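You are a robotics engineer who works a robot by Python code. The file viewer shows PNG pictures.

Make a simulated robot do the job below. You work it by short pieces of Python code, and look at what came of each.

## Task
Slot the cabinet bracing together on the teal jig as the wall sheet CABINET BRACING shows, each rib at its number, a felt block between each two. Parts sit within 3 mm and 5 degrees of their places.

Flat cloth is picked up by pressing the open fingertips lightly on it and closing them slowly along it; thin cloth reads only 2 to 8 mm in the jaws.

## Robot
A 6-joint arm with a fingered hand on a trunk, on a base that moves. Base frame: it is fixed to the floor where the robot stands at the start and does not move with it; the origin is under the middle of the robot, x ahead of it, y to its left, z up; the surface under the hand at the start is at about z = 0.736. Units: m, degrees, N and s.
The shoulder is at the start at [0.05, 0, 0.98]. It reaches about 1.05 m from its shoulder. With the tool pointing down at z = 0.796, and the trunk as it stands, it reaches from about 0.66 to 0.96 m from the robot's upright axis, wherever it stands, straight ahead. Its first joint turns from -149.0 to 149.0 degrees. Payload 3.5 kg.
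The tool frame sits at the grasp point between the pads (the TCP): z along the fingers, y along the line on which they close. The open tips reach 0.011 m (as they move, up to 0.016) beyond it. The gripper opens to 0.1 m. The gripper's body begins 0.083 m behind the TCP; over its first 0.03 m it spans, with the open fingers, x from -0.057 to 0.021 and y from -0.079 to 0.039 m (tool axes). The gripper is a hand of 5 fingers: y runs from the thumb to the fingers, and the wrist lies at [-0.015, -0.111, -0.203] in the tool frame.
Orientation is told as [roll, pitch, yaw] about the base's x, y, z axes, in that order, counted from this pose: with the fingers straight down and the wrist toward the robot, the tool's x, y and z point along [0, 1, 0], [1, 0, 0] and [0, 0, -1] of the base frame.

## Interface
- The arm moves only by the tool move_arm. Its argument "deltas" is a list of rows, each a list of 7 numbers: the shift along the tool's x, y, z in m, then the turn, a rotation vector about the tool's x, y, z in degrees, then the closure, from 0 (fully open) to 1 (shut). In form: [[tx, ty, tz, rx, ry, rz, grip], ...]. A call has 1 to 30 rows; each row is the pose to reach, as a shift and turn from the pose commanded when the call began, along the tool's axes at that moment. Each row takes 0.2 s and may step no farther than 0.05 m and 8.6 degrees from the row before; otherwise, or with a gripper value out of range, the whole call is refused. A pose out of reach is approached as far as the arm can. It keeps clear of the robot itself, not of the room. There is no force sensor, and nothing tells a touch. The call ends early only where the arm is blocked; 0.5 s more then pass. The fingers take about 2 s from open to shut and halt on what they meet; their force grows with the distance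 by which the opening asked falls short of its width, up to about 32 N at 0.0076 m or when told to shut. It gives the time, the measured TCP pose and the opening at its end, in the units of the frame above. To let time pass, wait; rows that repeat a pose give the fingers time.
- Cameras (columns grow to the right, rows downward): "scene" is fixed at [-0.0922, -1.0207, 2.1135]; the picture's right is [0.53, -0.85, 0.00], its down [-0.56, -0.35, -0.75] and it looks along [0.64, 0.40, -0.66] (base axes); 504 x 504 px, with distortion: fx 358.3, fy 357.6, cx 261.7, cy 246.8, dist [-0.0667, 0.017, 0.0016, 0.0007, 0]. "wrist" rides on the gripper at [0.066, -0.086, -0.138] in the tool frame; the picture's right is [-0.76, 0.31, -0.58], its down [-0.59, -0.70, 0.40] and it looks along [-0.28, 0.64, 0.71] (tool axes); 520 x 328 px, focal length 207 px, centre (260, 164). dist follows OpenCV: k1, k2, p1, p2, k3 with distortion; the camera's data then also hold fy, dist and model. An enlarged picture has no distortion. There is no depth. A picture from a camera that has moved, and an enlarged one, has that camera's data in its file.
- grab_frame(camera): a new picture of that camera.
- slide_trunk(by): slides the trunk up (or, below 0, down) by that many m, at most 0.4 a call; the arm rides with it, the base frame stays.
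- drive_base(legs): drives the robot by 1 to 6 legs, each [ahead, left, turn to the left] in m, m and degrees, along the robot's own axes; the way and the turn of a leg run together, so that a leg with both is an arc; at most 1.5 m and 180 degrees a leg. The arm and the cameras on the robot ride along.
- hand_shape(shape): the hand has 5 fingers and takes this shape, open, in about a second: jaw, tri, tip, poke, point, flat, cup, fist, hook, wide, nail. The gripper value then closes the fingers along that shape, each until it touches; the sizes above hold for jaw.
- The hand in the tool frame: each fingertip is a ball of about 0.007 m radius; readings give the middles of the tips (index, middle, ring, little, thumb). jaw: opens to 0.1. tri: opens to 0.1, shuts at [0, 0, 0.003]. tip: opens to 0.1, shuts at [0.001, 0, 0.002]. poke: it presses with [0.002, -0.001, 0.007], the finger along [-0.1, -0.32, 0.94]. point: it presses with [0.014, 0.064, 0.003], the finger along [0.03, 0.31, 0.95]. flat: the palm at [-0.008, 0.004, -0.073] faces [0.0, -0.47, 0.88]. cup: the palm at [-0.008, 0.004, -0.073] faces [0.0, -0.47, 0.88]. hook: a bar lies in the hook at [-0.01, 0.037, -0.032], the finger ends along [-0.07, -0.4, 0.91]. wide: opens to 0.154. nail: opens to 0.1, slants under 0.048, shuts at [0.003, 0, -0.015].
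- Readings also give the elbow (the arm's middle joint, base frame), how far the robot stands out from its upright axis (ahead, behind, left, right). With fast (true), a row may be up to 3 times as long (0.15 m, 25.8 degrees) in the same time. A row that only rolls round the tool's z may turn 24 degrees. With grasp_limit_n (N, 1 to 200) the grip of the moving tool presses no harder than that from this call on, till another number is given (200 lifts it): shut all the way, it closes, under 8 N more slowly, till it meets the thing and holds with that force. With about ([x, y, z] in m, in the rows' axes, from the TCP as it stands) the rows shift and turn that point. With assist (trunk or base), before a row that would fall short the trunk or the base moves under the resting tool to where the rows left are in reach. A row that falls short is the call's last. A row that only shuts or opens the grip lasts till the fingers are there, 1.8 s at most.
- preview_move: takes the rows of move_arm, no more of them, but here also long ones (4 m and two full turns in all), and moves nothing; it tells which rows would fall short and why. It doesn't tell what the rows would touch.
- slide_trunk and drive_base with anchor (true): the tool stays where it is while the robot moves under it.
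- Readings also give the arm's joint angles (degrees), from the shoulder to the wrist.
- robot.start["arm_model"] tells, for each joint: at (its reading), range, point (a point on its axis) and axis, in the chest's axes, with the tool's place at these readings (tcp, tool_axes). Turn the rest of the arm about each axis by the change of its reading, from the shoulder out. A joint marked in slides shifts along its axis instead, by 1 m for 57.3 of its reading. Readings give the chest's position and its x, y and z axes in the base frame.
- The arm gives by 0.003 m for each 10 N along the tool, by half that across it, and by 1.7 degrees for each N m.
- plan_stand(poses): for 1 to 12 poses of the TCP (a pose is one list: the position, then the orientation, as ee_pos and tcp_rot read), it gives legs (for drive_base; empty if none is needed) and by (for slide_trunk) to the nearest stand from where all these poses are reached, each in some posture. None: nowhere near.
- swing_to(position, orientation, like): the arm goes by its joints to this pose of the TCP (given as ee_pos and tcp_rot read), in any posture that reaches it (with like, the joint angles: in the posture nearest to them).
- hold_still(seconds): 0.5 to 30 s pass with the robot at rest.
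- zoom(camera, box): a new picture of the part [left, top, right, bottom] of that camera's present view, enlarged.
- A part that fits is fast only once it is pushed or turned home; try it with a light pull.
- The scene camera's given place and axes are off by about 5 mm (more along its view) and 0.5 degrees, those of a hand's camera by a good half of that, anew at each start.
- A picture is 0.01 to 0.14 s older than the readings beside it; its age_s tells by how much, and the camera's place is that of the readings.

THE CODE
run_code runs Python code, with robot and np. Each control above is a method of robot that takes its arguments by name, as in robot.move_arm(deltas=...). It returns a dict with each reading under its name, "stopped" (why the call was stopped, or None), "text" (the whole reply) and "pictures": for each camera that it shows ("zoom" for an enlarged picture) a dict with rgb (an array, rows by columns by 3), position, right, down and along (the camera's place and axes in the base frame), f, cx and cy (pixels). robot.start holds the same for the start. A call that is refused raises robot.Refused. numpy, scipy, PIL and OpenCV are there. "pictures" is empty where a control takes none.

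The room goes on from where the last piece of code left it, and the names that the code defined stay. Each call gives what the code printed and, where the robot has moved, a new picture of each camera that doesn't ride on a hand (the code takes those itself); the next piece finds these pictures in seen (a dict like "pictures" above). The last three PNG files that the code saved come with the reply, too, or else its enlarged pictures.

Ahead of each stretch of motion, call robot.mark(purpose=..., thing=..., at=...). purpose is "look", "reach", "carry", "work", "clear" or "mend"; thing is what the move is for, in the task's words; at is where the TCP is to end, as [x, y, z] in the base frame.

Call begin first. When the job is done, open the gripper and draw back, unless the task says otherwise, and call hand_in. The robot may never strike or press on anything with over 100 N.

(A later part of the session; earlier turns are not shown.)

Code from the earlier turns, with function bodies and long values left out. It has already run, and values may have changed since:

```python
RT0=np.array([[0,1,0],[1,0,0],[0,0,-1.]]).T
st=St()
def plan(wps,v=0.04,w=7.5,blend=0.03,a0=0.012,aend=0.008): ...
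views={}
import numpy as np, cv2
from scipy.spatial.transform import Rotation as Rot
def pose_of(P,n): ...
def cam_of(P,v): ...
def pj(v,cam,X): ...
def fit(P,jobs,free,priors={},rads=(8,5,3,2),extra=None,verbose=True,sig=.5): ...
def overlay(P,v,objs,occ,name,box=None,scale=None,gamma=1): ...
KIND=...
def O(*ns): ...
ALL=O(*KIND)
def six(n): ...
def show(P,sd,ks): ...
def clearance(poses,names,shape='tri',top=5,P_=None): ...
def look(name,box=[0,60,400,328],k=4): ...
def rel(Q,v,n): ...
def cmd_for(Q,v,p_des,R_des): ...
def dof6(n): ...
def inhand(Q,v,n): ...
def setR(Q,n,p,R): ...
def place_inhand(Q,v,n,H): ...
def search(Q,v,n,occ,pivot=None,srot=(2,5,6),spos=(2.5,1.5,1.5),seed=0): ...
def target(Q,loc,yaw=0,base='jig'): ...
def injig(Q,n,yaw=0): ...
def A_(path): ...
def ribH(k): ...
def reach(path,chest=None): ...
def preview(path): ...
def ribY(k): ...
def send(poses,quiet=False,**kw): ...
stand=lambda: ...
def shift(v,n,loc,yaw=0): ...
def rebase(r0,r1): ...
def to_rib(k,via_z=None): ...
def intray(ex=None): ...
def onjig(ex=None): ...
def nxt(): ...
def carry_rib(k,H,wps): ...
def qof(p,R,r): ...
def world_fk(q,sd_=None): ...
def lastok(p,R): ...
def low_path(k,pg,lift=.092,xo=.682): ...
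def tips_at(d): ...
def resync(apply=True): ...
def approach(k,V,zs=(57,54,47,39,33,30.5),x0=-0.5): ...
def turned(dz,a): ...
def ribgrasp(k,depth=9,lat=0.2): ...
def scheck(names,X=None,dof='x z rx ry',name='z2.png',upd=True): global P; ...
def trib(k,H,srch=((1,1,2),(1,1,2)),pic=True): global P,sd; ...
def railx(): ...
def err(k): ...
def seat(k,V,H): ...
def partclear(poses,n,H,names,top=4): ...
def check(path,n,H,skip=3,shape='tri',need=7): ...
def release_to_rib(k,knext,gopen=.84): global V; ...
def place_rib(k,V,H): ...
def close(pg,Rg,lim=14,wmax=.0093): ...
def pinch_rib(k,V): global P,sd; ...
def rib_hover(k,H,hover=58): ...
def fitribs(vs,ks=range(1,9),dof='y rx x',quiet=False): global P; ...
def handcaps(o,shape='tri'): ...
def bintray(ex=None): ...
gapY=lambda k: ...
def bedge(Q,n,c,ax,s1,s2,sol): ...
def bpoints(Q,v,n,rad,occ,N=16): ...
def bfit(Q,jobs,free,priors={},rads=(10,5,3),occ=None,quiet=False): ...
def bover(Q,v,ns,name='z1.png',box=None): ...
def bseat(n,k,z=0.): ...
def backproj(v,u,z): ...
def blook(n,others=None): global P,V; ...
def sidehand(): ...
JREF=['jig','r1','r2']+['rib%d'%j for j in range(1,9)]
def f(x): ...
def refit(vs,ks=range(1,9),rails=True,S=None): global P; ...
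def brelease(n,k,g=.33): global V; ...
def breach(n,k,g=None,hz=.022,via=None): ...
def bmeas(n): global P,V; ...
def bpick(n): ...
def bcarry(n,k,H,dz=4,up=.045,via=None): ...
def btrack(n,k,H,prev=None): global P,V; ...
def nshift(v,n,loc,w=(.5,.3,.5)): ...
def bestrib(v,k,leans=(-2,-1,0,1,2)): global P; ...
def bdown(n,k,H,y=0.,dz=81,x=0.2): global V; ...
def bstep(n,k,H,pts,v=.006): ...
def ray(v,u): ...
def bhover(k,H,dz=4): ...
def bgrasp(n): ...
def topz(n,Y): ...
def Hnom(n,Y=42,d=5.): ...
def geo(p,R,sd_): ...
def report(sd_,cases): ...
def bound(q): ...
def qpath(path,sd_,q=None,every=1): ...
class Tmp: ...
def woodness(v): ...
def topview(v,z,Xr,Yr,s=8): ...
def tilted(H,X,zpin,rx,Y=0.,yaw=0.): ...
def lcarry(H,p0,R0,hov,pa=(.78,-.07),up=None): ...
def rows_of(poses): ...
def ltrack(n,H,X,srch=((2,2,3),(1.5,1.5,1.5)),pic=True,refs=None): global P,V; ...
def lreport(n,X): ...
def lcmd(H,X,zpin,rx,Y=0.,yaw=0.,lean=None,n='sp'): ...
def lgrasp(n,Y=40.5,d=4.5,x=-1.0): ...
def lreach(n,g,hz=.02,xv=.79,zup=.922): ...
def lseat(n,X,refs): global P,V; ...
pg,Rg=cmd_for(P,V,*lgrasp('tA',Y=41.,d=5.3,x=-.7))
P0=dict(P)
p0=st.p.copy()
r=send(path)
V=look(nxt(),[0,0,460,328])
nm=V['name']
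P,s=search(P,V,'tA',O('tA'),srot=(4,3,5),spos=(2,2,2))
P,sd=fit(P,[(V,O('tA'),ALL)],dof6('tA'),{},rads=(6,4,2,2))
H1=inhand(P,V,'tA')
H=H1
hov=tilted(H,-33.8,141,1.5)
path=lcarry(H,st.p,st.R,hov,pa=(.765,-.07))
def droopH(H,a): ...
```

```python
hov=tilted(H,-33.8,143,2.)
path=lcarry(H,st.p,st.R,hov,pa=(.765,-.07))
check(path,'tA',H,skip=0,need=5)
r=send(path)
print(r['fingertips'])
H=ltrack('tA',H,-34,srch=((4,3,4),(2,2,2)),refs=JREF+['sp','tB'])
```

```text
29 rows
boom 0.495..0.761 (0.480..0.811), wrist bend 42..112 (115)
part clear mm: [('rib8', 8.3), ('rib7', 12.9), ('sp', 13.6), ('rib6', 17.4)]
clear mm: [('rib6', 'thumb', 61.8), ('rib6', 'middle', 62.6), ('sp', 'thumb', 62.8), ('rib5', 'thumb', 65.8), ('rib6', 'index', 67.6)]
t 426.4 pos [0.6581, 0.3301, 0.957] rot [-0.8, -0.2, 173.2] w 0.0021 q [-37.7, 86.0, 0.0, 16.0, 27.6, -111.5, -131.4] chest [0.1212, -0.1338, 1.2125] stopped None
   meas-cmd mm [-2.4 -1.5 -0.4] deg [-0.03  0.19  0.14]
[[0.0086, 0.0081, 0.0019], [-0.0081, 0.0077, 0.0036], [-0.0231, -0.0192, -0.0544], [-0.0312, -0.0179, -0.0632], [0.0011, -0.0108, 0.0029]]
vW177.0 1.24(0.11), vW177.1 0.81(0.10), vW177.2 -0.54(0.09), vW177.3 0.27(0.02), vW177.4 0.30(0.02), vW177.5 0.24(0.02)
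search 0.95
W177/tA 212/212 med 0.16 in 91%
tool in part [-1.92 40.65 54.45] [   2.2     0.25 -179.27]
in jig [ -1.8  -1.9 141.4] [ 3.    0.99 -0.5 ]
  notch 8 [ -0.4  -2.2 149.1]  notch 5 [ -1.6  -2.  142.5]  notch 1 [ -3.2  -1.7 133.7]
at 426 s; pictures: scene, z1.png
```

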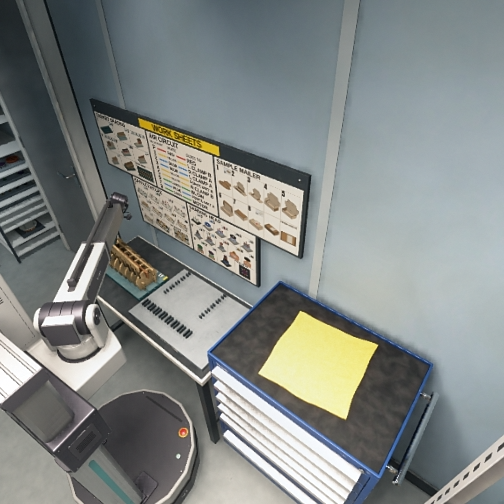

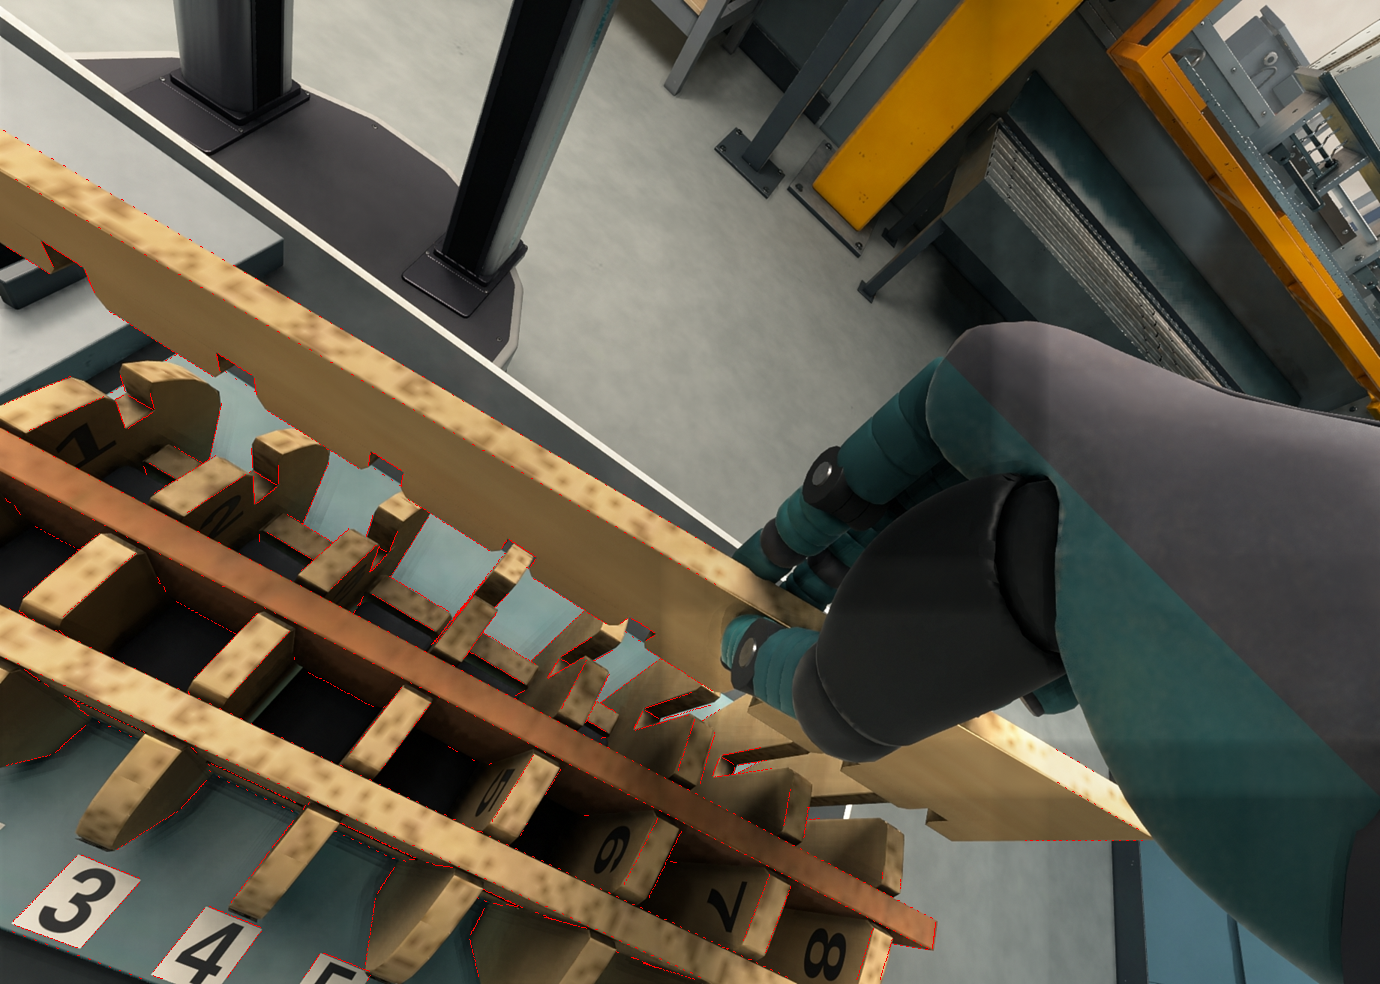

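```python
print([round(ribH(k),1) for k in range(1,9)],[round(ribY(k),1) for k in range(1,9)])
print({k:round(float(v),2) for k,v in P.items() if not k.startswith('v') and '.' not in k})
for n in ['sp','tB']+['rib%d'%k for k in range(1,9)]: print(n,*[x.round(2) for x in injig(P,n)])
pc,Rc=lcmd(H,-33.7,124,3.2,Y=-.3,yaw=.1,lean=.3,n='tA')
print((pc-st.p)*1000,np.degrees(Rot.from_matrix(Rc@st.R.T).as_rotvec()))
path=plan([(np.r_[pc[:2],st.p[2]-.006],Rc,None),(pc,Rc,None)],v=.008,blend=.004,a0=.004,aend=.003)
print(len(path));reach(path)
```

```text
[np.float64(100.1), np.float64(106.2), np.float64(112.2), np.float64(118.3), np.float64(124.4), np.float64(130.5), np.float64(136.6), np.float64(142.6)] [-147.0, -105.0, -63.0, -21.0, 21.0, 63.0, 105.0, 147.0]
{'pitch': 42.01, 'RL': 336.01, 'SW': 9.88, 'CW': 1.8, 'CH': 4.0, 'RH': 57.57, 'RS': 31.86, 'ND': 14.08, 'NW': 9.81, 'topH0': 30.73, 'topH1': 78.53, 'spineH0': 38.61, 'spineH1': 86.57, 'H0': 94.01, 'dH': 6.08, 'W0': 61.84, 'dW': 1.2, 'Z0': 45.63, 'dZ': 4.73, 'GS': 68.01, 'FW': 51.96, 'BS': 25.55, 'TS': 71.46, 'BW': 9.85, 'BL': 53.27, 'BH': 54.51, 'BT': 29.48, 'T': 9.21, 'JW': 189.35, 'JL': 379.95, 'GW': 10.82, 'GL': 337.84, 'LX0': 72.91, 'LX1': 93.14, 'LW': 20.2, 'LZ': 0.65, 'bL': 53.27, 'bT': 29.48, 'bH': 54.51, 'bR': 2.27}
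sp [ 0.76 -0.07 58.6 ] [-0.04  0.    0.02]
tB [34.28 -0.51 58.68] [-0.05  0.13  0.22]
rib1 [   0.73 -147.39    0.28] [ 0.27 -0.05 -0.  ]
rib2 [   0.5  -105.78    0.26] [-0.1  -0.11  0.  ]
rib3 [  0.51 -63.65   0.33] [-0.09 -0.15  0.  ]
rib4 [  0.24 -21.1    0.28] [ 0.09 -0.01 -0.  ]
rib5 [ 0.28 21.04  0.31] [ 0.1  -0.01 -0.  ]
rib6 [ 0.26 62.46  0.2 ] [-0.51 -0.04  0.  ]
rib7 [  0.28 104.92   0.23] [-0.13 -0.14  0.  ]
rib8 [ -0.05 146.88   0.22] [0.02 0.07 0.  ]
[  1.234    1.356  -19.6539] [ 0.114  -0.7062  0.5948]
4
boom 0.762..0.763 (0.480..0.811), wrist bend 110..111 (115)
at 426 s; pictures: none, as the robot has not moved
```

```python
path=plan([(np.r_[pc[:2],st.p[2]-.006],Rc,None),(pc,Rc,None)],v=.006,blend=.004,a0=.004,aend=.003)
r=send(path)
print(r['fingertips'])
RF=JREF+['sp','tB']
H=ltrack('tA',H,-34,refs=RF)
```

```text
t 427.8 pos [0.6614, 0.3314, 0.9364] rot [-1.2, 0.6, 173.6] w 0.0021 q [-37.8, 84.7, 0.0, 16.1, 26.9, -109.7, -132.9] chest [0.1212, -0.1338, 1.2125] stopped None
   meas-cmd mm [-0.3 -1.5 -1.4] deg [ 0.16  0.06 -0.06]
[[0.0086, 0.0081, 0.0019], [-0.0081, 0.0077, 0.0036], [-0.0231, -0.0192, -0.0544], [-0.0312, -0.0179, -0.0632], [0.0011, -0.0108, 0.0029]]
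vW178.0 -0.81(0.10), vW178.1 1.96(0.09), vW178.2 -1.13(0.08), vW178.3 0.18(0.02), vW178.4 0.34(0.02), vW178.5 0.13(0.01)
search 0.96
W178/tA 211/211 med 0.14 in 95%
tool in part [-1.91 40.63 54.46] [   2.52    0.28 -179.27]
in jig [  1.7   0.2 121.2] [3.79 0.31 0.01]
  notch 8 [  1.7  -0.1 130.9]  notch 5 [  1.7   0.1 122.6]  notch 1 [  1.7   0.5 111.4]
at 428 s; pictures: scene, z1.png
```

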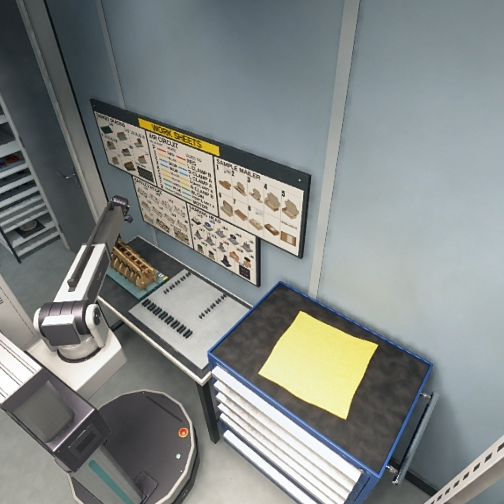

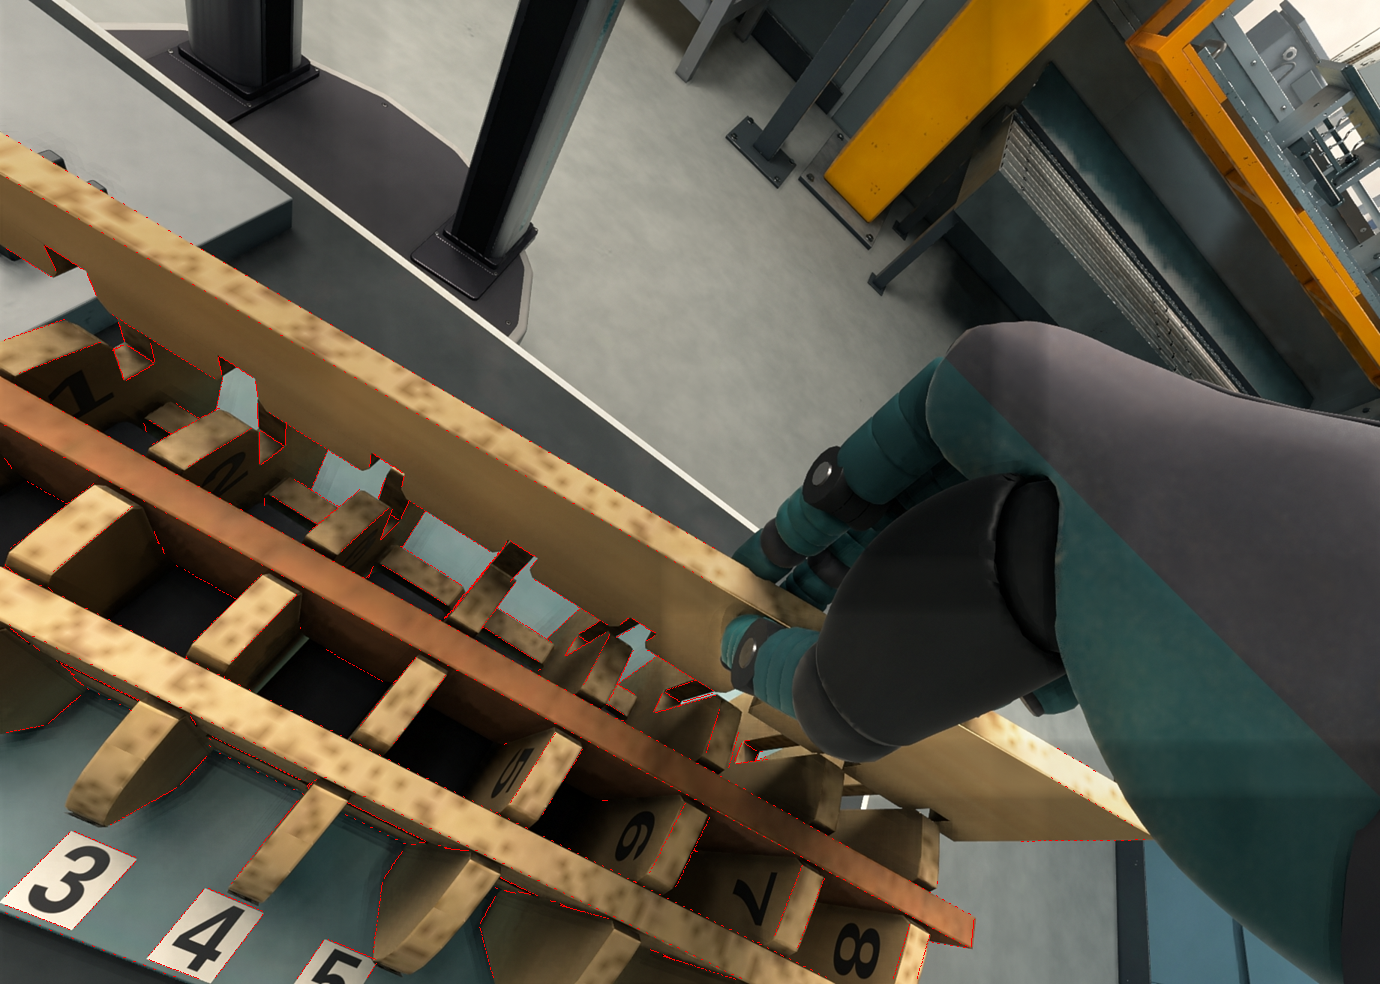

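```python
pc,Rc=lcmd(H,-33.7,102,2.4,Y=-.3,yaw=.1,lean=.3,n='tA')
print((pc-st.p)*1000,np.degrees(Rot.from_matrix(Rc@st.R.T).as_rotvec()))
pm,Rm_=lcmd(H,-33.7,120,3.6,Y=-.3,yaw=.1,lean=.3,n='tA')
path=plan([(pm,Rm_,None),(pc,Rc,None)],v=.005,blend=.002,a0=.003,aend=.003)
print(len(path));reach(path)
r=send(path)
print(r['fingertips'])
H=ltrack('tA',H,-34,refs=RF)
```

```text
[ -1.3048   1.095  -21.8357] [-1.3815  0.1653  0.0935]
6
boom 0.763..0.769 (0.480..0.811), wrist bend 109..110 (115)
t 429.2 pos [0.6603, 0.3328, 0.914] rot [0.2, 0.6, 173.6] w 0.0021 q [-38.2, 83.0, 0.0, 16.5, 26.0, -109.0, -132.7] chest [0.1212, -0.1337, 1.2125] stopped None
   meas-cmd mm [-0.1 -1.2 -1.9] deg [ 0.15  0.05 -0.17]
[[0.0086, 0.0081, 0.0019], [-0.0081, 0.0077, 0.0036], [-0.0231, -0.0192, -0.0544], [-0.0312, -0.0179, -0.0632], [0.0011, -0.0108, 0.0029]]
vW179.0 0.62(0.09), vW179.1 0.92(0.09), vW179.2 -0.05(0.07), vW179.3 0.26(0.02), vW179.4 0.36(0.02), vW179.5 0.12(0.01)
search 0.87
W179/tA 194/203 med 0.15 in 99%
tool in part [-1.93 40.56 54.4 ] [   2.33    0.28 -179.24]
in jig [ 0.1  0.4 99.8] [ 2.1  0.4 -0. ]
  notch 8 [  0.2   0.3 105.2]  notch 5 [  0.2   0.4 100.6]  notch 1 [ 0.1  0.5 94.4]
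at 429 s; pictures: scene, z1.png
```

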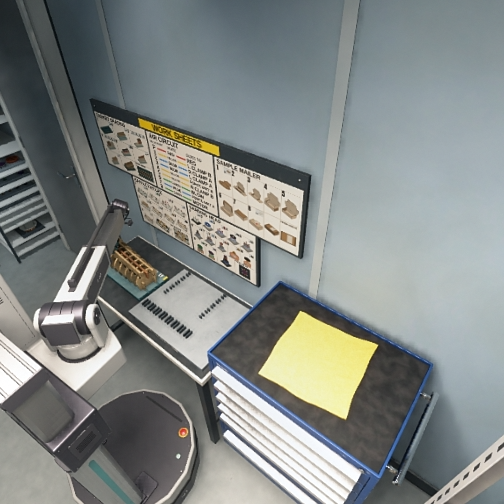

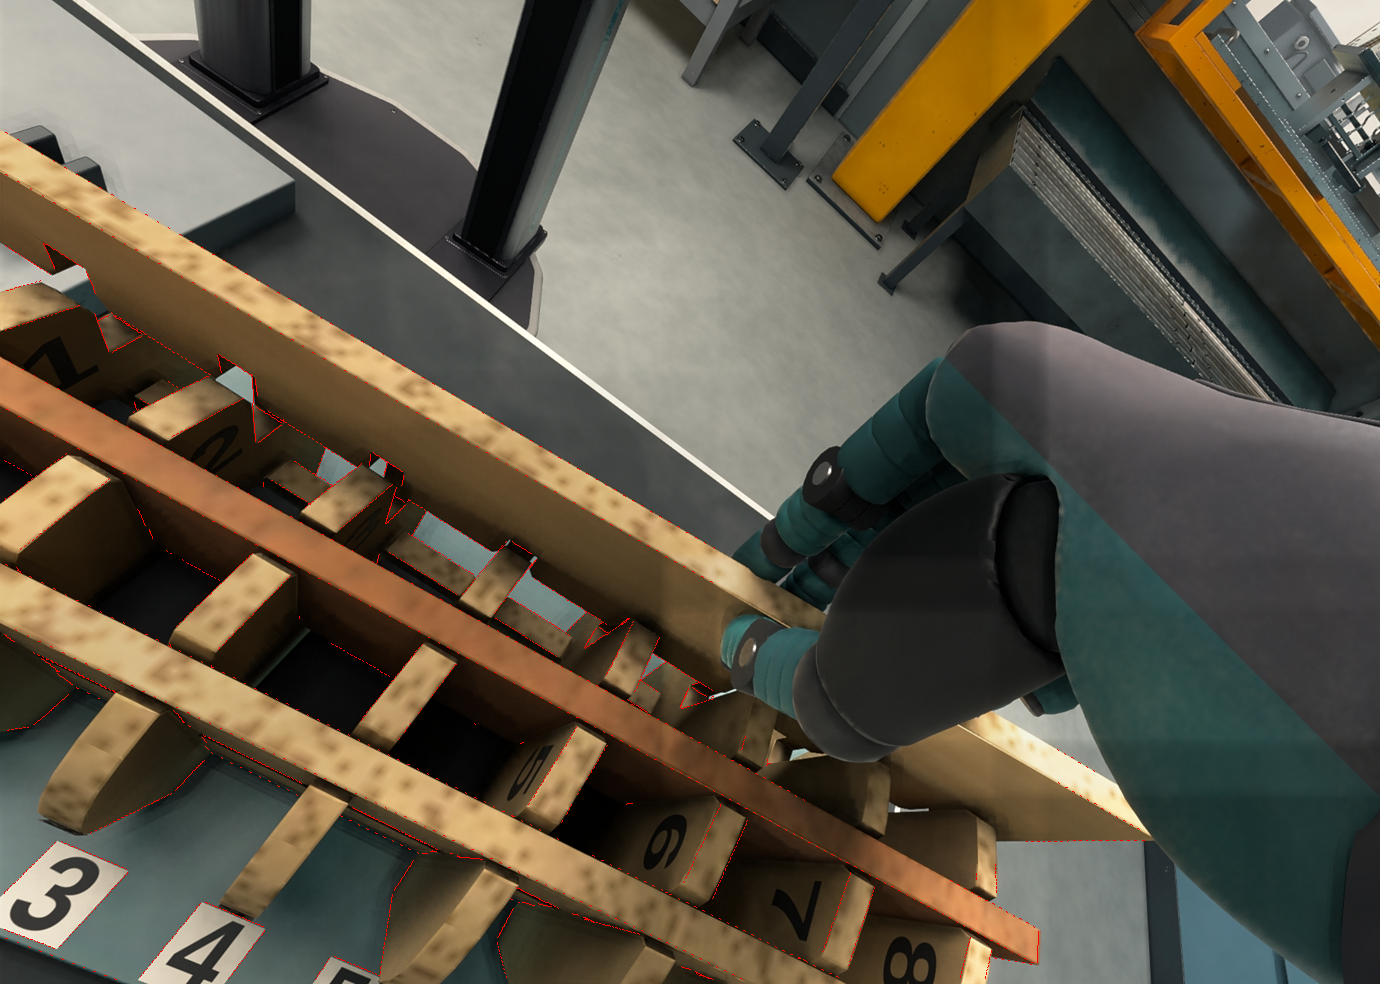

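```python
pj_,Rj=pose_of(P,'jig')
others=['rib%d'%k for k in range(3,9)]+['sp','tB']
for z,rx in((79.5,1.2),(70,.6),(65.5,.4),(62,.2),(59,0)):
    p_,R_=tilted(H,-33.7,z,rx,-.3,.1)
    print(z,end=' ');clearance([(p_,R_,.93)],others,top=4)
    print('   open',end=' ');clearance([(p_,R_,.85)],others,top=4)
pc,Rc=lcmd(H,-33.7,79.5,1.1,Y=-.3,yaw=.05,lean=.3,n='tA')
print((pc-st.p)*1000,np.degrees(Rot.from_matrix(Rc@st.R.T).as_rotvec()))
path=plan([(pc,Rc,None)],v=.005,blend=.002,a0=.003,aend=.003)
print(len(path));reach(path)
r=send(path)
print(r['fingertips'])
H=ltrack('tA',H,-34,refs=RF)
```

```text
79.5 clear mm: [('rib6', 'middle', 8.9), ('rib5', 'thumb', 9.0), ('sp', 'thumb', 9.8), ('rib5', 'index', 10.9)]
   open clear mm: [('sp', 'thumb', 7.1), ('rib5', 'thumb', 8.6), ('rib6', 'middle', 10.6), ('rib6', 'thumb', 12.0)]
70 clear mm: [('rib5', 'index', 3.3), ('sp', 'thumb', 3.4), ('rib6', 'middle', 4.4), ('sp', 'thumb1', 6.3)]
   open clear mm: [('sp', 'thumb', 1.2), ('rib6', 'middle', 5.4), ('rib5', 'index', 5.5), ('sp', 'thumb1', 5.9)]
65.5 clear mm: [('sp', 'thumb', 0.4), ('rib5', 'index', 0.7), ('sp', 'thumb1', 1.9), ('rib6', 'middle', 3.7)]
   open clear mm: [('sp', 'thumb', -1.7), ('sp', 'thumb1', 1.4), ('rib5', 'index', 2.5), ('rib6', 'middle', 4.0)]
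62 clear mm: [('sp', 'thumb', -1.9), ('sp', 'thumb1', -1.3), ('rib5', 'index', -0.7), ('rib6', 'middle', 3.4)]
   open clear mm: [('sp', 'thumb', -3.9), ('sp', 'thumb1', -2.0), ('rib5', 'index', 0.6), ('rib6', 'middle', 3.6)]
59 clear mm: [('sp', 'thumb', -3.9), ('sp', 'thumb1', -3.9), ('rib5', 'index', -1.1), ('rib6', 'middle', 2.8)]
   open clear mm: [('sp', 'thumb', -6.0), ('sp', 'thumb1', -5.0), ('rib5', 'index', -0.6), ('rib6', 'middle', 3.2)]
[  0.0801   0.2571 -21.8206] [-1.008   0.0271  0.0576]
6
boom 0.769..0.774 (0.480..0.811), wrist bend 108..109 (115)
t 430.7 pos [0.6603, 0.3352, 0.8939] rot [1.6, 0.8, 173.7] w 0.0018 q [-38.5, 81.5, 0.0, 16.9, 25.0, -108.0, -132.6] chest [0.1212, -0.1338, 1.2125] stopped None
   meas-cmd mm [-0.2  0.9 -0.2] deg [-0.26 -0.03 -0.14]
[[0.0086, 0.0081, 0.0019], [-0.0081, 0.0077, 0.0036], [-0.0231, -0.0192, -0.0544], [-0.0312, -0.0179, -0.0632], [0.0011, -0.0108, 0.0029]]
vW180.0 0.03(0.09), vW180.1 2.22(0.08), vW180.2 0.67(0.06), vW180.3 0.33(0.02), vW180.4 0.26(0.02), vW180.5 0.19(0.01)
search 0.70
W180/tA 134/154 med 0.13 in 99%
tool in part [-2.26 41.97 54.03] [   2.68    0.47 -179.16]
in jig [ 0.5 -1.1 79.4] [ 1.22  0.24 -0.06]
  notch 8 [ 0.6 -1.1 82.5]  notch 5 [ 0.5 -1.1 79.9]  notch 1 [ 0.3 -1.1 76.3]
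at 431 s; pictures: scene, z1.png
```

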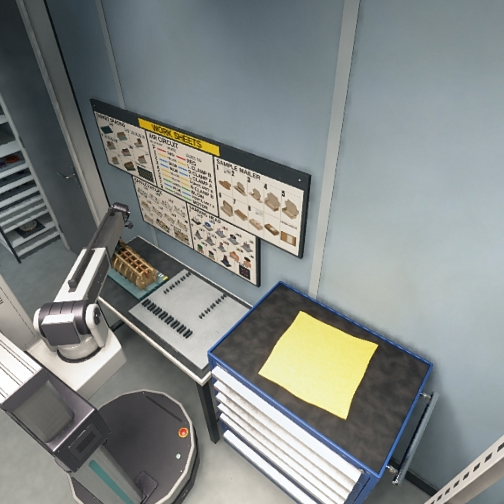

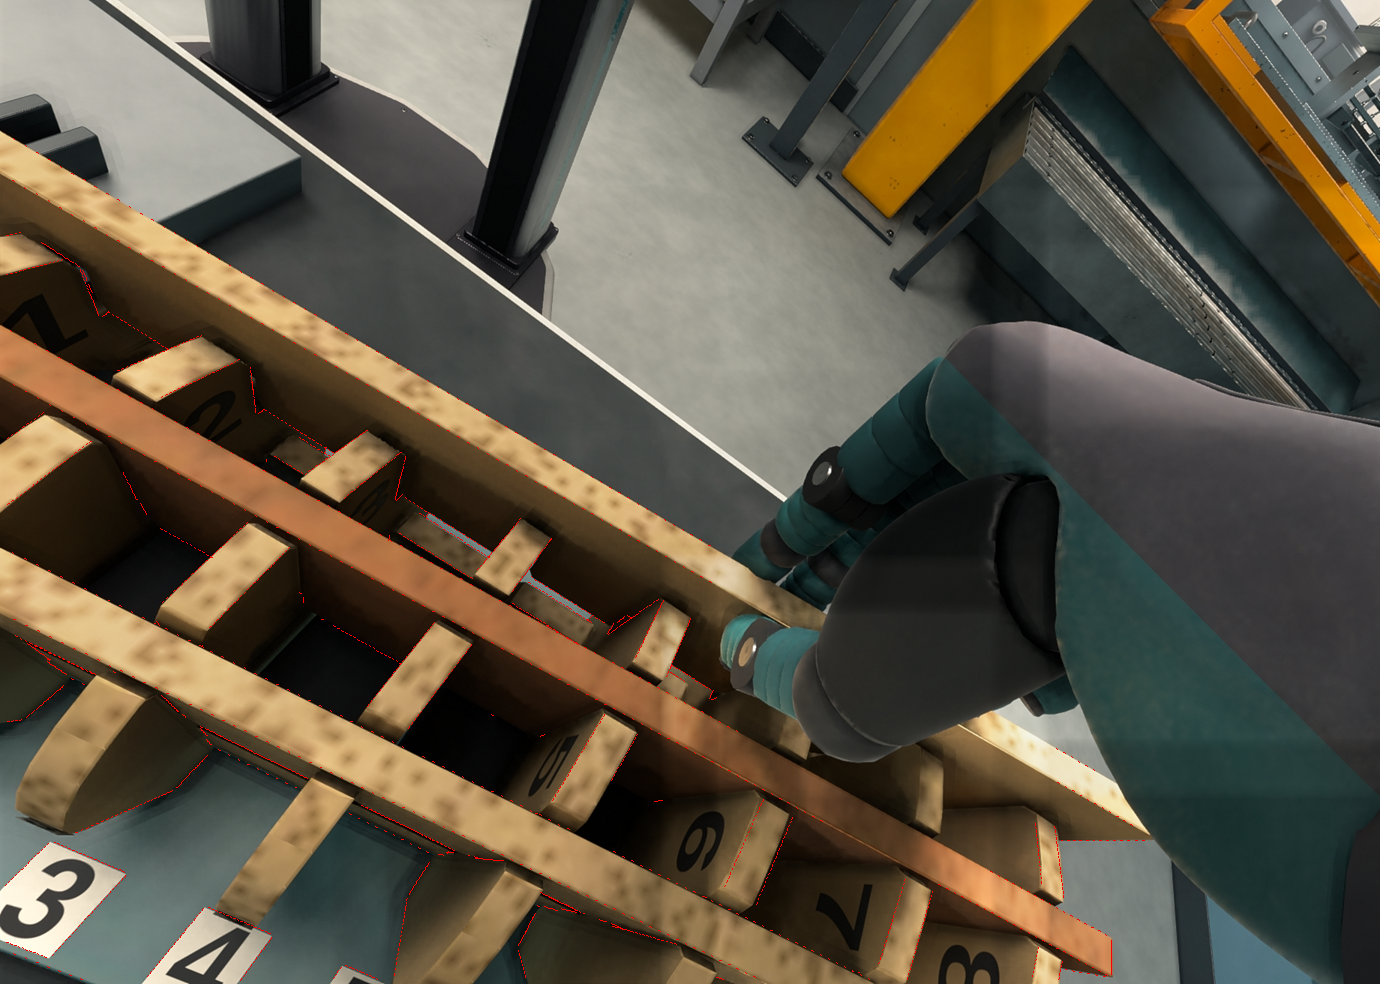

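```python
Va,Vb=views['W179'],views['W180']
def grain(Va,Vb,n,Ha):
    Q=dict(P);place_inhand(Q,Va,n,Ha);out=[]
    for Y in(-120,-90,-60,-30,-5,140):
        X=at_(Q,n,[0,Y,topz(n,Y)])
        u=pj(Va,cam_of(Q,Va),X[None])[0];x,y=int(u[0]),int(u[1]);h=11
        A=cv2.cvtColor(Va['rgb'],cv2.COLOR_RGB2GRAY).astype(np.float32);B=cv2.cvtColor(Vb['rgb'],cv2.COLOR_RGB2GRAY).astype(np.float32)
        if x<h+14 or y<h+14: continue
        m=cv2.matchTemplate(B[y-h-12:y+h+13,x-h-12:x+h+13],A[y-h:y+h+1,x-h:x+h+1],cv2.TM_CCOEFF_NORMED)
        m2=cv2.resize(m,None,fx=5,fy=5,interpolation=cv2.INTER_CUBIC);j=np.unravel_index(m2.argmax(),m2.shape)
        u2=pj(Va,cam_of(Q,Va),at_(Q,n,[0,Y+1,topz(n,Y)])[None])[0]
        print(Y,(x,y),'shift px',round((j[1]-2)/5-12,1),round((j[0]-2)/5-12,1),'ncc %.2f'%m2.max(),'px per mm Y',(u2-u).round(1))
def at_(Q,n,loc):
    p,R=pose_of(Q,n);return p+R@np.array(loc,float)/1000
grain(Va,Vb,'tA',H)
```

```text
-120 (230, 335) shift px -0.2 1.8 ncc 0.99 px per mm Y [5.9 3.9]
-90 (397, 433) shift px 0.2 1.4 ncc 1.00 px per mm Y [5.5 3.6]
-60 (556, 525) shift px -0.6 0.6 ncc 1.00 px per mm Y [5.1 3.4]
-30 (707, 612) shift px -0.4 0.4 ncc 1.00 px per mm Y [4.7 3.2]
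-5 (827, 682) shift px -0.6 0.2 ncc 0.99 px per mm Y [4.4 3. ]
140 (1439, 1037) shift px 0.6 -0.6 ncc 0.99 px per mm Y [3.2 2.2]
at 431 s; pictures: none, as the robot has not moved
```

```python
def pinY(Y0):
    global P
    dy=rel(P,V,'tA')[0][1]-Y0
    p,R=pose_of(P,'tA');setR(P,'tA',p+R[:,1]*dy/1000,R)
    pr={k:(P[k],.08 if k.endswith('.y') else .6) for k in dof6('tA')}
    P,sd=fit(P,[(V,O('tA'),ALL)],dof6('tA'),pr,rads=(4,2,2))
    print('tool in part',*[x.round(2) for x in rel(P,V,'tA')]);lreport('tA',-34)
    return inhand(P,V,'tA')
H=pinY(40.56)
pc,Rc=lcmd(H,-33.8,67.5,.3,Y=-.3,yaw=0.,lean=.3,n='tA')
print((pc-st.p)*1000,np.degrees(Rot.from_matrix(Rc@st.R.T).as_rotvec()))
pm,Rm_=lcmd(H,-33.8,75,.5,Y=-.3,yaw=0.,lean=.3,n='tA')
path=plan([(pm,Rm_,None),(pc,Rc,None)],v=.003,blend=.002,a0=.003,aend=.002)
print(len(path));reach(path)
r=send(path)
print(r['fingertips'])
H_=H
H=ltrack('tA',H,-34,refs=RF,srch=((1,1,1),(.5,.3,1)))
grain(views['W180'],V,'tA',H_)
```

```text
W180/tA 137/153 med 0.15 in 100%
tool in part [-1.91 40.3  54.38] [   2.37    0.28 -179.32]
in jig [ 0.4  0.3 79.3] [0.91 0.05 0.09]
  notch 8 [ 0.2  0.3 81.7]  notch 5 [ 0.4  0.3 79.6]  notch 1 [ 0.6  0.3 77. ]
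[  0.103   -0.0246 -12.4475] [-0.5759  0.3292 -0.0914]
5
boom 0.776..0.779 (0.480..0.811), wrist bend 108..108 (115)
t 432.1 pos [0.6619, 0.3335, 0.8795] rot [1.8, 0.4, 173.6] w 0.0024 q [-38.5, 80.5, 0.0, 17.1, 25.0, -107.6, -132.9] chest [0.1212, -0.1338, 1.2125] stopped None
   meas-cmd mm [ 1.3 -0.8 -2.2] deg [ 0.16  0.06 -0.15]
[[0.0083, 0.0092, 0.0036], [-0.0088, 0.0077, 0.0037], [-0.0231, -0.0192, -0.0544], [-0.0312, -0.0179, -0.0632], [0.001, -0.0103, 0.0033]]
vW181.0 -0.28(0.08), vW181.1 1.62(0.07), vW181.2 0.16(0.05), vW181.3 0.12(0.02), vW181.4 0.16(0.02), vW181.5 0.19(0.01)
search 0.55
W181/tA 122/133 med 0.20 in 95%
tool in part [-1.34 40.22 54.72] [   2.06   -0.67 -179.21]
in jig [ 0.7 -0.4 65.4] [ 0.3  -0.77  0.02]
  notch 8 [ 0.6 -0.4 66.1]  notch 5 [ 0.7 -0.4 65.5]  notch 1 [ 0.8 -0.4 64.6]
-120 (238, 340) shift px 3.6 -3.2 ncc 0.99 px per mm Y [5.9 3.9]
-90 (406, 437) shift px 3.8 -2.4 ncc 1.00 px per mm Y [5.5 3.6]
-60 (565, 530) shift px 4.2 -1.6 ncc 1.00 px per mm Y [5.1 3.4]
-30 (715, 617) shift px 3.6 -1.4 ncc 1.00 px per mm Y [4.7 3.2]
-5 (835, 686) shift px 3.4 -1.4 ncc 0.99 px per mm Y [4.4 3. ]
140 (1441, 1038) shift px -2.4 -2.4 ncc 0.99 px per mm Y [3.1 2.2]
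at 432 s; pictures: scene, z1.png
```

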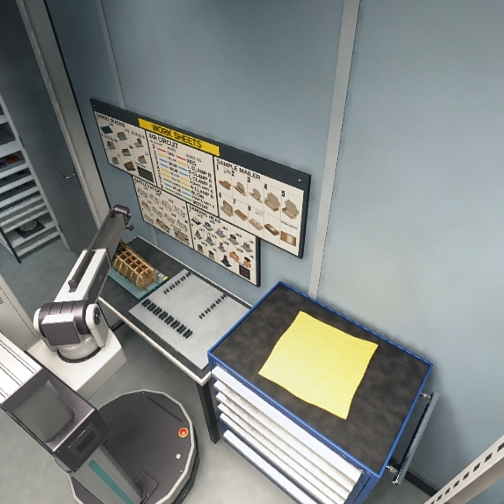

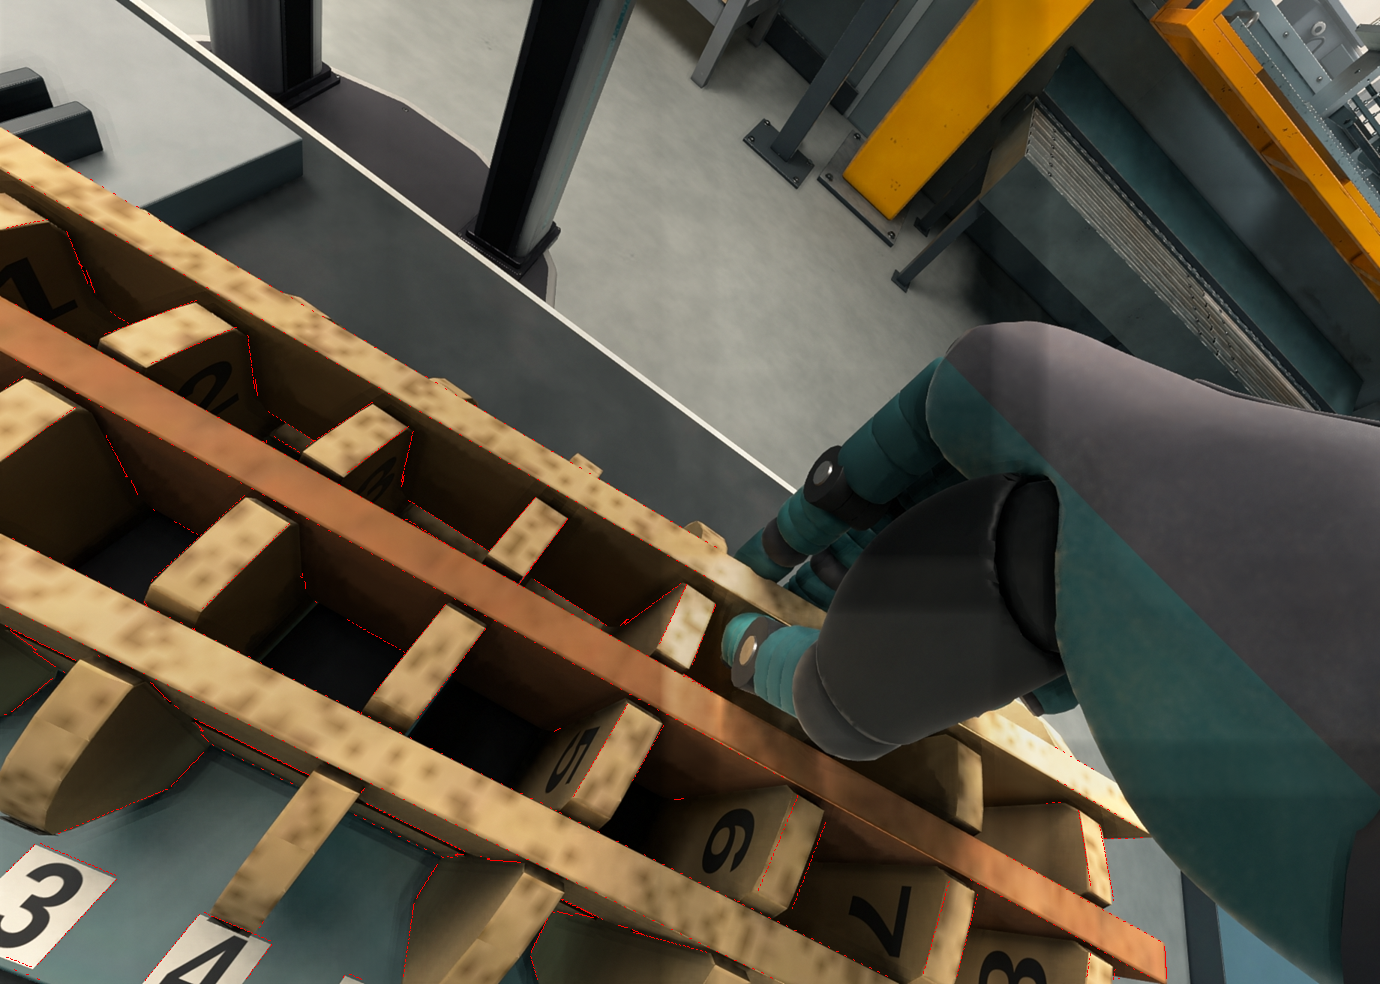

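```python
robot.mark(purpose='clear',thing='top rail',at=[float(st.p[0]),float(st.p[1]),.93])
pr_=st.p+Rj@np.array([-.0012,0,.0005])
r=send([(pr_,st.R,.86)]*2)
print(r['fingertips'])
lseat('tA',-34,RF)
print('tool in part',*[x.round(2) for x in rel(P,V,'tA')])
```

```text
t 433.0 pos [0.6589, 0.334, 0.8809] rot [1.8, 0.4, 173.5] w 0.0096 q [-38.6, 80.6, 0.0, 17.0, 25.0, -107.6, -132.7] chest [0.1212, -0.1338, 1.2125] stopped None
   meas-cmd mm [-0.5 -0.4 -1.3] deg [ 0.16  0.06 -0.25]
[[0.0084, 0.011, 0.0033], [-0.0093, 0.0109, 0.0045], [-0.0216, -0.0189, -0.0551], [-0.0312, -0.0179, -0.0632], [-0.0009, -0.0142, 0.0031]]
search 0.51
W182/tA 109/129 med 0.12 in 98%
in jig [ 0.5  1.1 58.3] [-0.26 -0.81  0.15]
  notch 8 [ 0.1  1.1 57.6]  notch 5 [ 0.4  1.1 58.2]  notch 1 [ 0.9  1.1 58.9]
tool in part [-2.22 38.21 63.91] [   1.52   -0.7  -179.4 ]
at 433 s; pictures: scene, z1.png
```

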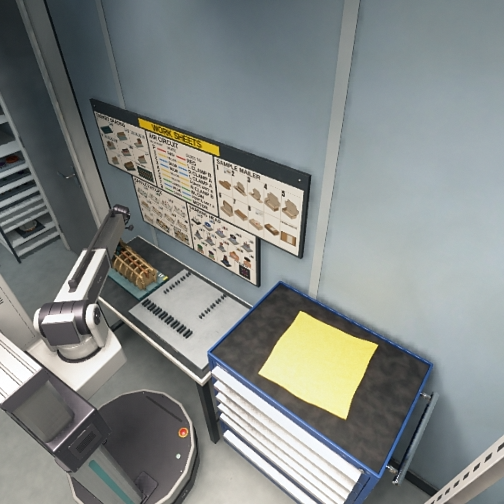

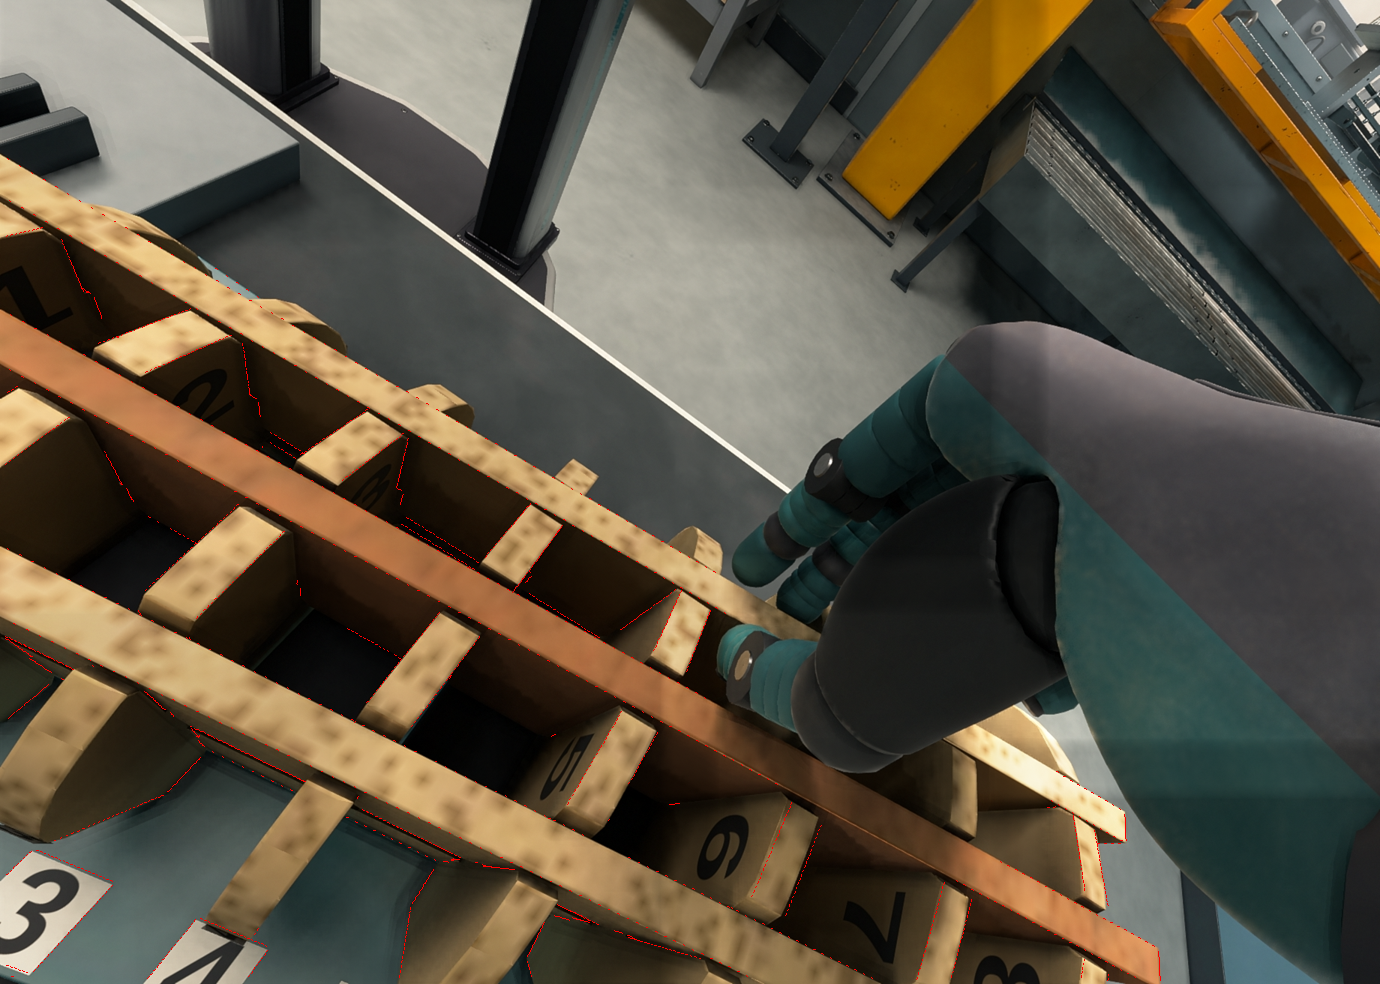

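```python
p0=st.p.copy()
ph=np.array([p0[0]+.004,p0[1]-.004,.962])
robot.mark(purpose='clear',thing='top rail',at=[float(x) for x in ph])
path=plan([(p0+[0,0,.028],None,.85),(ph,None,.45)],v=.02,blend=.006,a0=.005,aend=.012)
qpath(path,stand(),every=2);reach(path)
r=send(path)
V=look(nxt(),[0,0,460,328]);nm=V['name']
P,sd=fit(P,[(V,O(*RF),ALL)],six('v'+nm),{k:(0,1.5 if i<3 else .25) for i,k in enumerate(six('v'+nm))},rads=(12,8,4,2),verbose=False);show(P,sd,six('v'+nm))
setR(P,'tA',*target(P,[-33.7,0,58.5]))
P,sd=fit(P,[(V,O('tA'),ALL),(views['W182'],O('tA'),ALL)],dof6('tA'),{k:(P[k],1.5) for k in dof6('tA')},rads=(6,4,2,2));lreport('tA',-34)
overlay(P,V,O('tA',*RF),ALL,'z1.png',box=[0,0,V['rgb'].shape[1],V['rgb'].shape[0]],scale=.75)
```

```text
0 [0.659 0.334 0.887] yaw 174 [ -39.2   80.9    0.    17.    24.9 -107.9 -132.4] zone 26
2 [0.66  0.334 0.914] yaw 174 [ -39.2   82.9    0.    16.8   25.1 -109.8 -131.5] zone 24
4 [0.663 0.331 0.951] yaw 174 [ -38.9   85.6    0.    16.6   25.4 -112.3 -130.5] zone 20
5 [0.663 0.33  0.962] yaw 174 [ -38.8   86.4    0.    16.6   25.6 -113.1 -130.2] zone 19
boom 0.769..0.777 (0.480..0.811), wrist bend 108..113 (115)
t 434.7 pos [0.6636, 0.3308, 0.9628] rot [1.8, 0.4, 173.5] w 0.0519 q [-38.2, 86.6, 0.0, 16.6, 25.8, -113.2, -130.4] chest [0.1211, -0.1338, 1.2125] stopped None
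   meas-cmd mm [0.2 0.4 0.8] deg [ 0.16  0.06 -0.25]
vW183.0 0.45(0.13), vW183.1 2.09(0.12), vW183.2 0.20(0.11), vW183.3 0.19(0.02), vW183.4 0.31(0.03), vW183.5 0.07(0.02)
W183/tA 100/121 med 1.10 in 46%; W182/tA 106/127 med 0.22 in 98%
in jig [ 0.7 -0.5 59. ] [-0.05 -0.4   0.09]
  notch 8 [ 0.5 -0.5 58.8]  notch 5 [ 0.6 -0.5 58.9]  notch 1 [ 0.9 -0.5 59.1]
at 435 s; pictures: scene, z1.png
```

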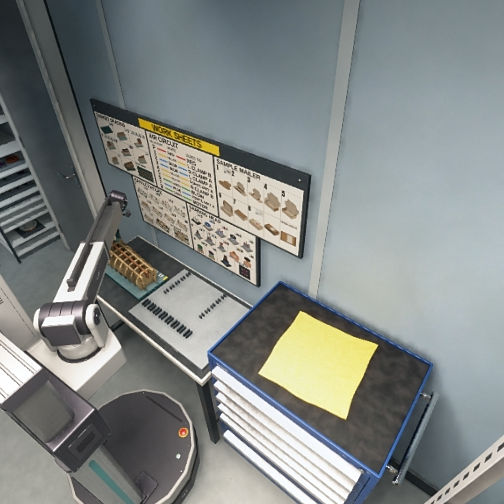

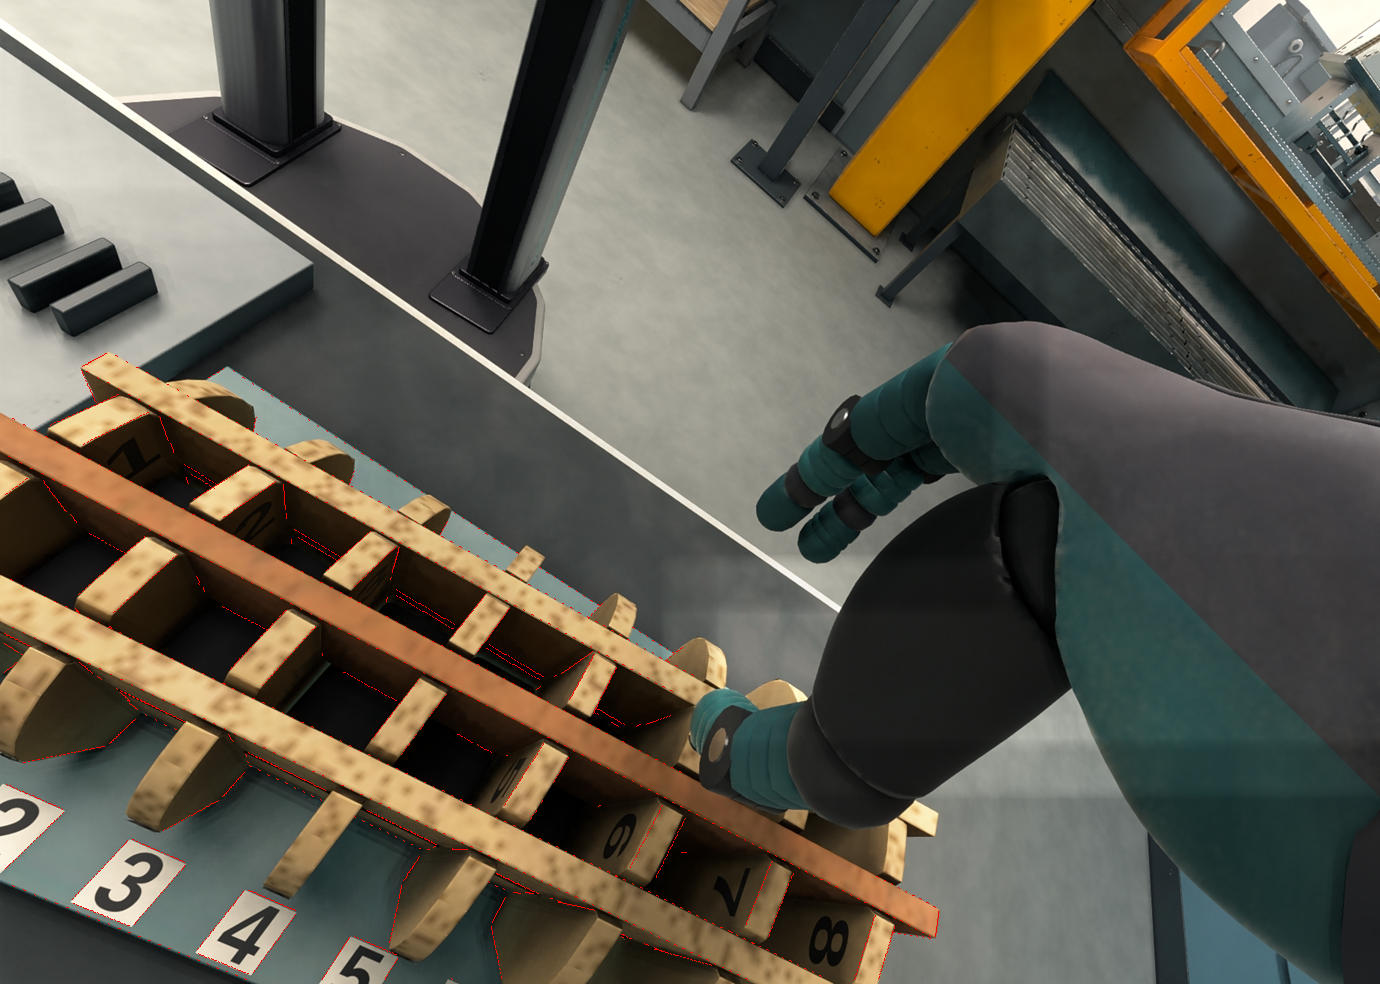

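```python
for n,X in(('tA',-34),('sp',0),('tB',34)):
    Q,sd=fit(P,[(V,O(n),ALL)],dof6(n),{k:(P[k],1.) for k in dof6(n)},rads=(6,4,2,2))
    P_=P;P=Q;lreport(n,X)
    if n!='tA':P=P_
Pk=dict(P)
refit([V],rails=False)
overlay(P,V,O('tA',*RF),ALL,'z1.png',box=[0,400,1400,1312],scale=1.)
```

```text
W183/tA 102/122 med 0.11 in 96%
in jig [ 0.3 -0.6 58.8] [-0.03  0.34  0.05]
  notch 8 [ 0.1 -0.6 58.7]  notch 5 [ 0.2 -0.6 58.8]  notch 1 [ 0.4 -0.6 58.9]
W183/sp 113/138 med 0.09 in 99%
in jig [ 0.3 -0.  58.1] [0.1  0.29 0.03]
  notch 8 [ 0.2 -0.  58.4]  notch 5 [ 0.3 -0.  58.2]  notch 1 [ 0.4 -0.  57.9]
W183/tB 141/143 med 0.10 in 99%
in jig [ 0.1 -0.6 57.7] [0.04 0.32 0.17]
  notch 8 [-0.3 -0.6 57.8]  notch 5 [ 0.1 -0.6 57.7]  notch 1 [ 0.6 -0.6 57.6]
vW183.0 0.11(0.40), vW183.1 2.58(0.37), vW183.2 0.35(0.29), vW183.3 0.24(0.05), vW183.4 0.34(0.07), vW183.5 0.10(0.06)
rib1 [ 0.8 -0.2  0.3] [0.13 0.12 0.  ] top [ 1.  -0.4] sd rx 0.17
rib2 [ 0.4 -0.4  0.2] [0.07 0.26 0.  ] top [ 0.9 -0.5] sd rx 0.12
rib3 [ 0.4 -0.4  0.2] [0.01 0.19 0.  ] top [ 0.8 -0.4] sd rx 0.12
rib4 [ 0.3 -0.   0.3] [ 0.14 -0.   -0.  ] top [ 0.3 -0.3] sd rx 0.40
rib5 [ 0.1 -0.3  0.2] [-0.01 -0.09  0.  ] top [-0.1 -0.3] sd rx 0.11
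rib6 [0.6 0.2 0.3] [0.34 0.04 0.  ] top [ 0.7 -0.6] sd rx 0.13
rib7 [ 0.  -0.   0.3] [ 0.09 -0.1  -0.  ] top [-0.2 -0.2] sd rx 0.36
rib8 [ 0.2 -0.1  0.3] [ 0.14 -0.04 -0.  ] top [ 0.1 -0.4] sd rx 0.38
at 435 s; pictures: z1.png
```

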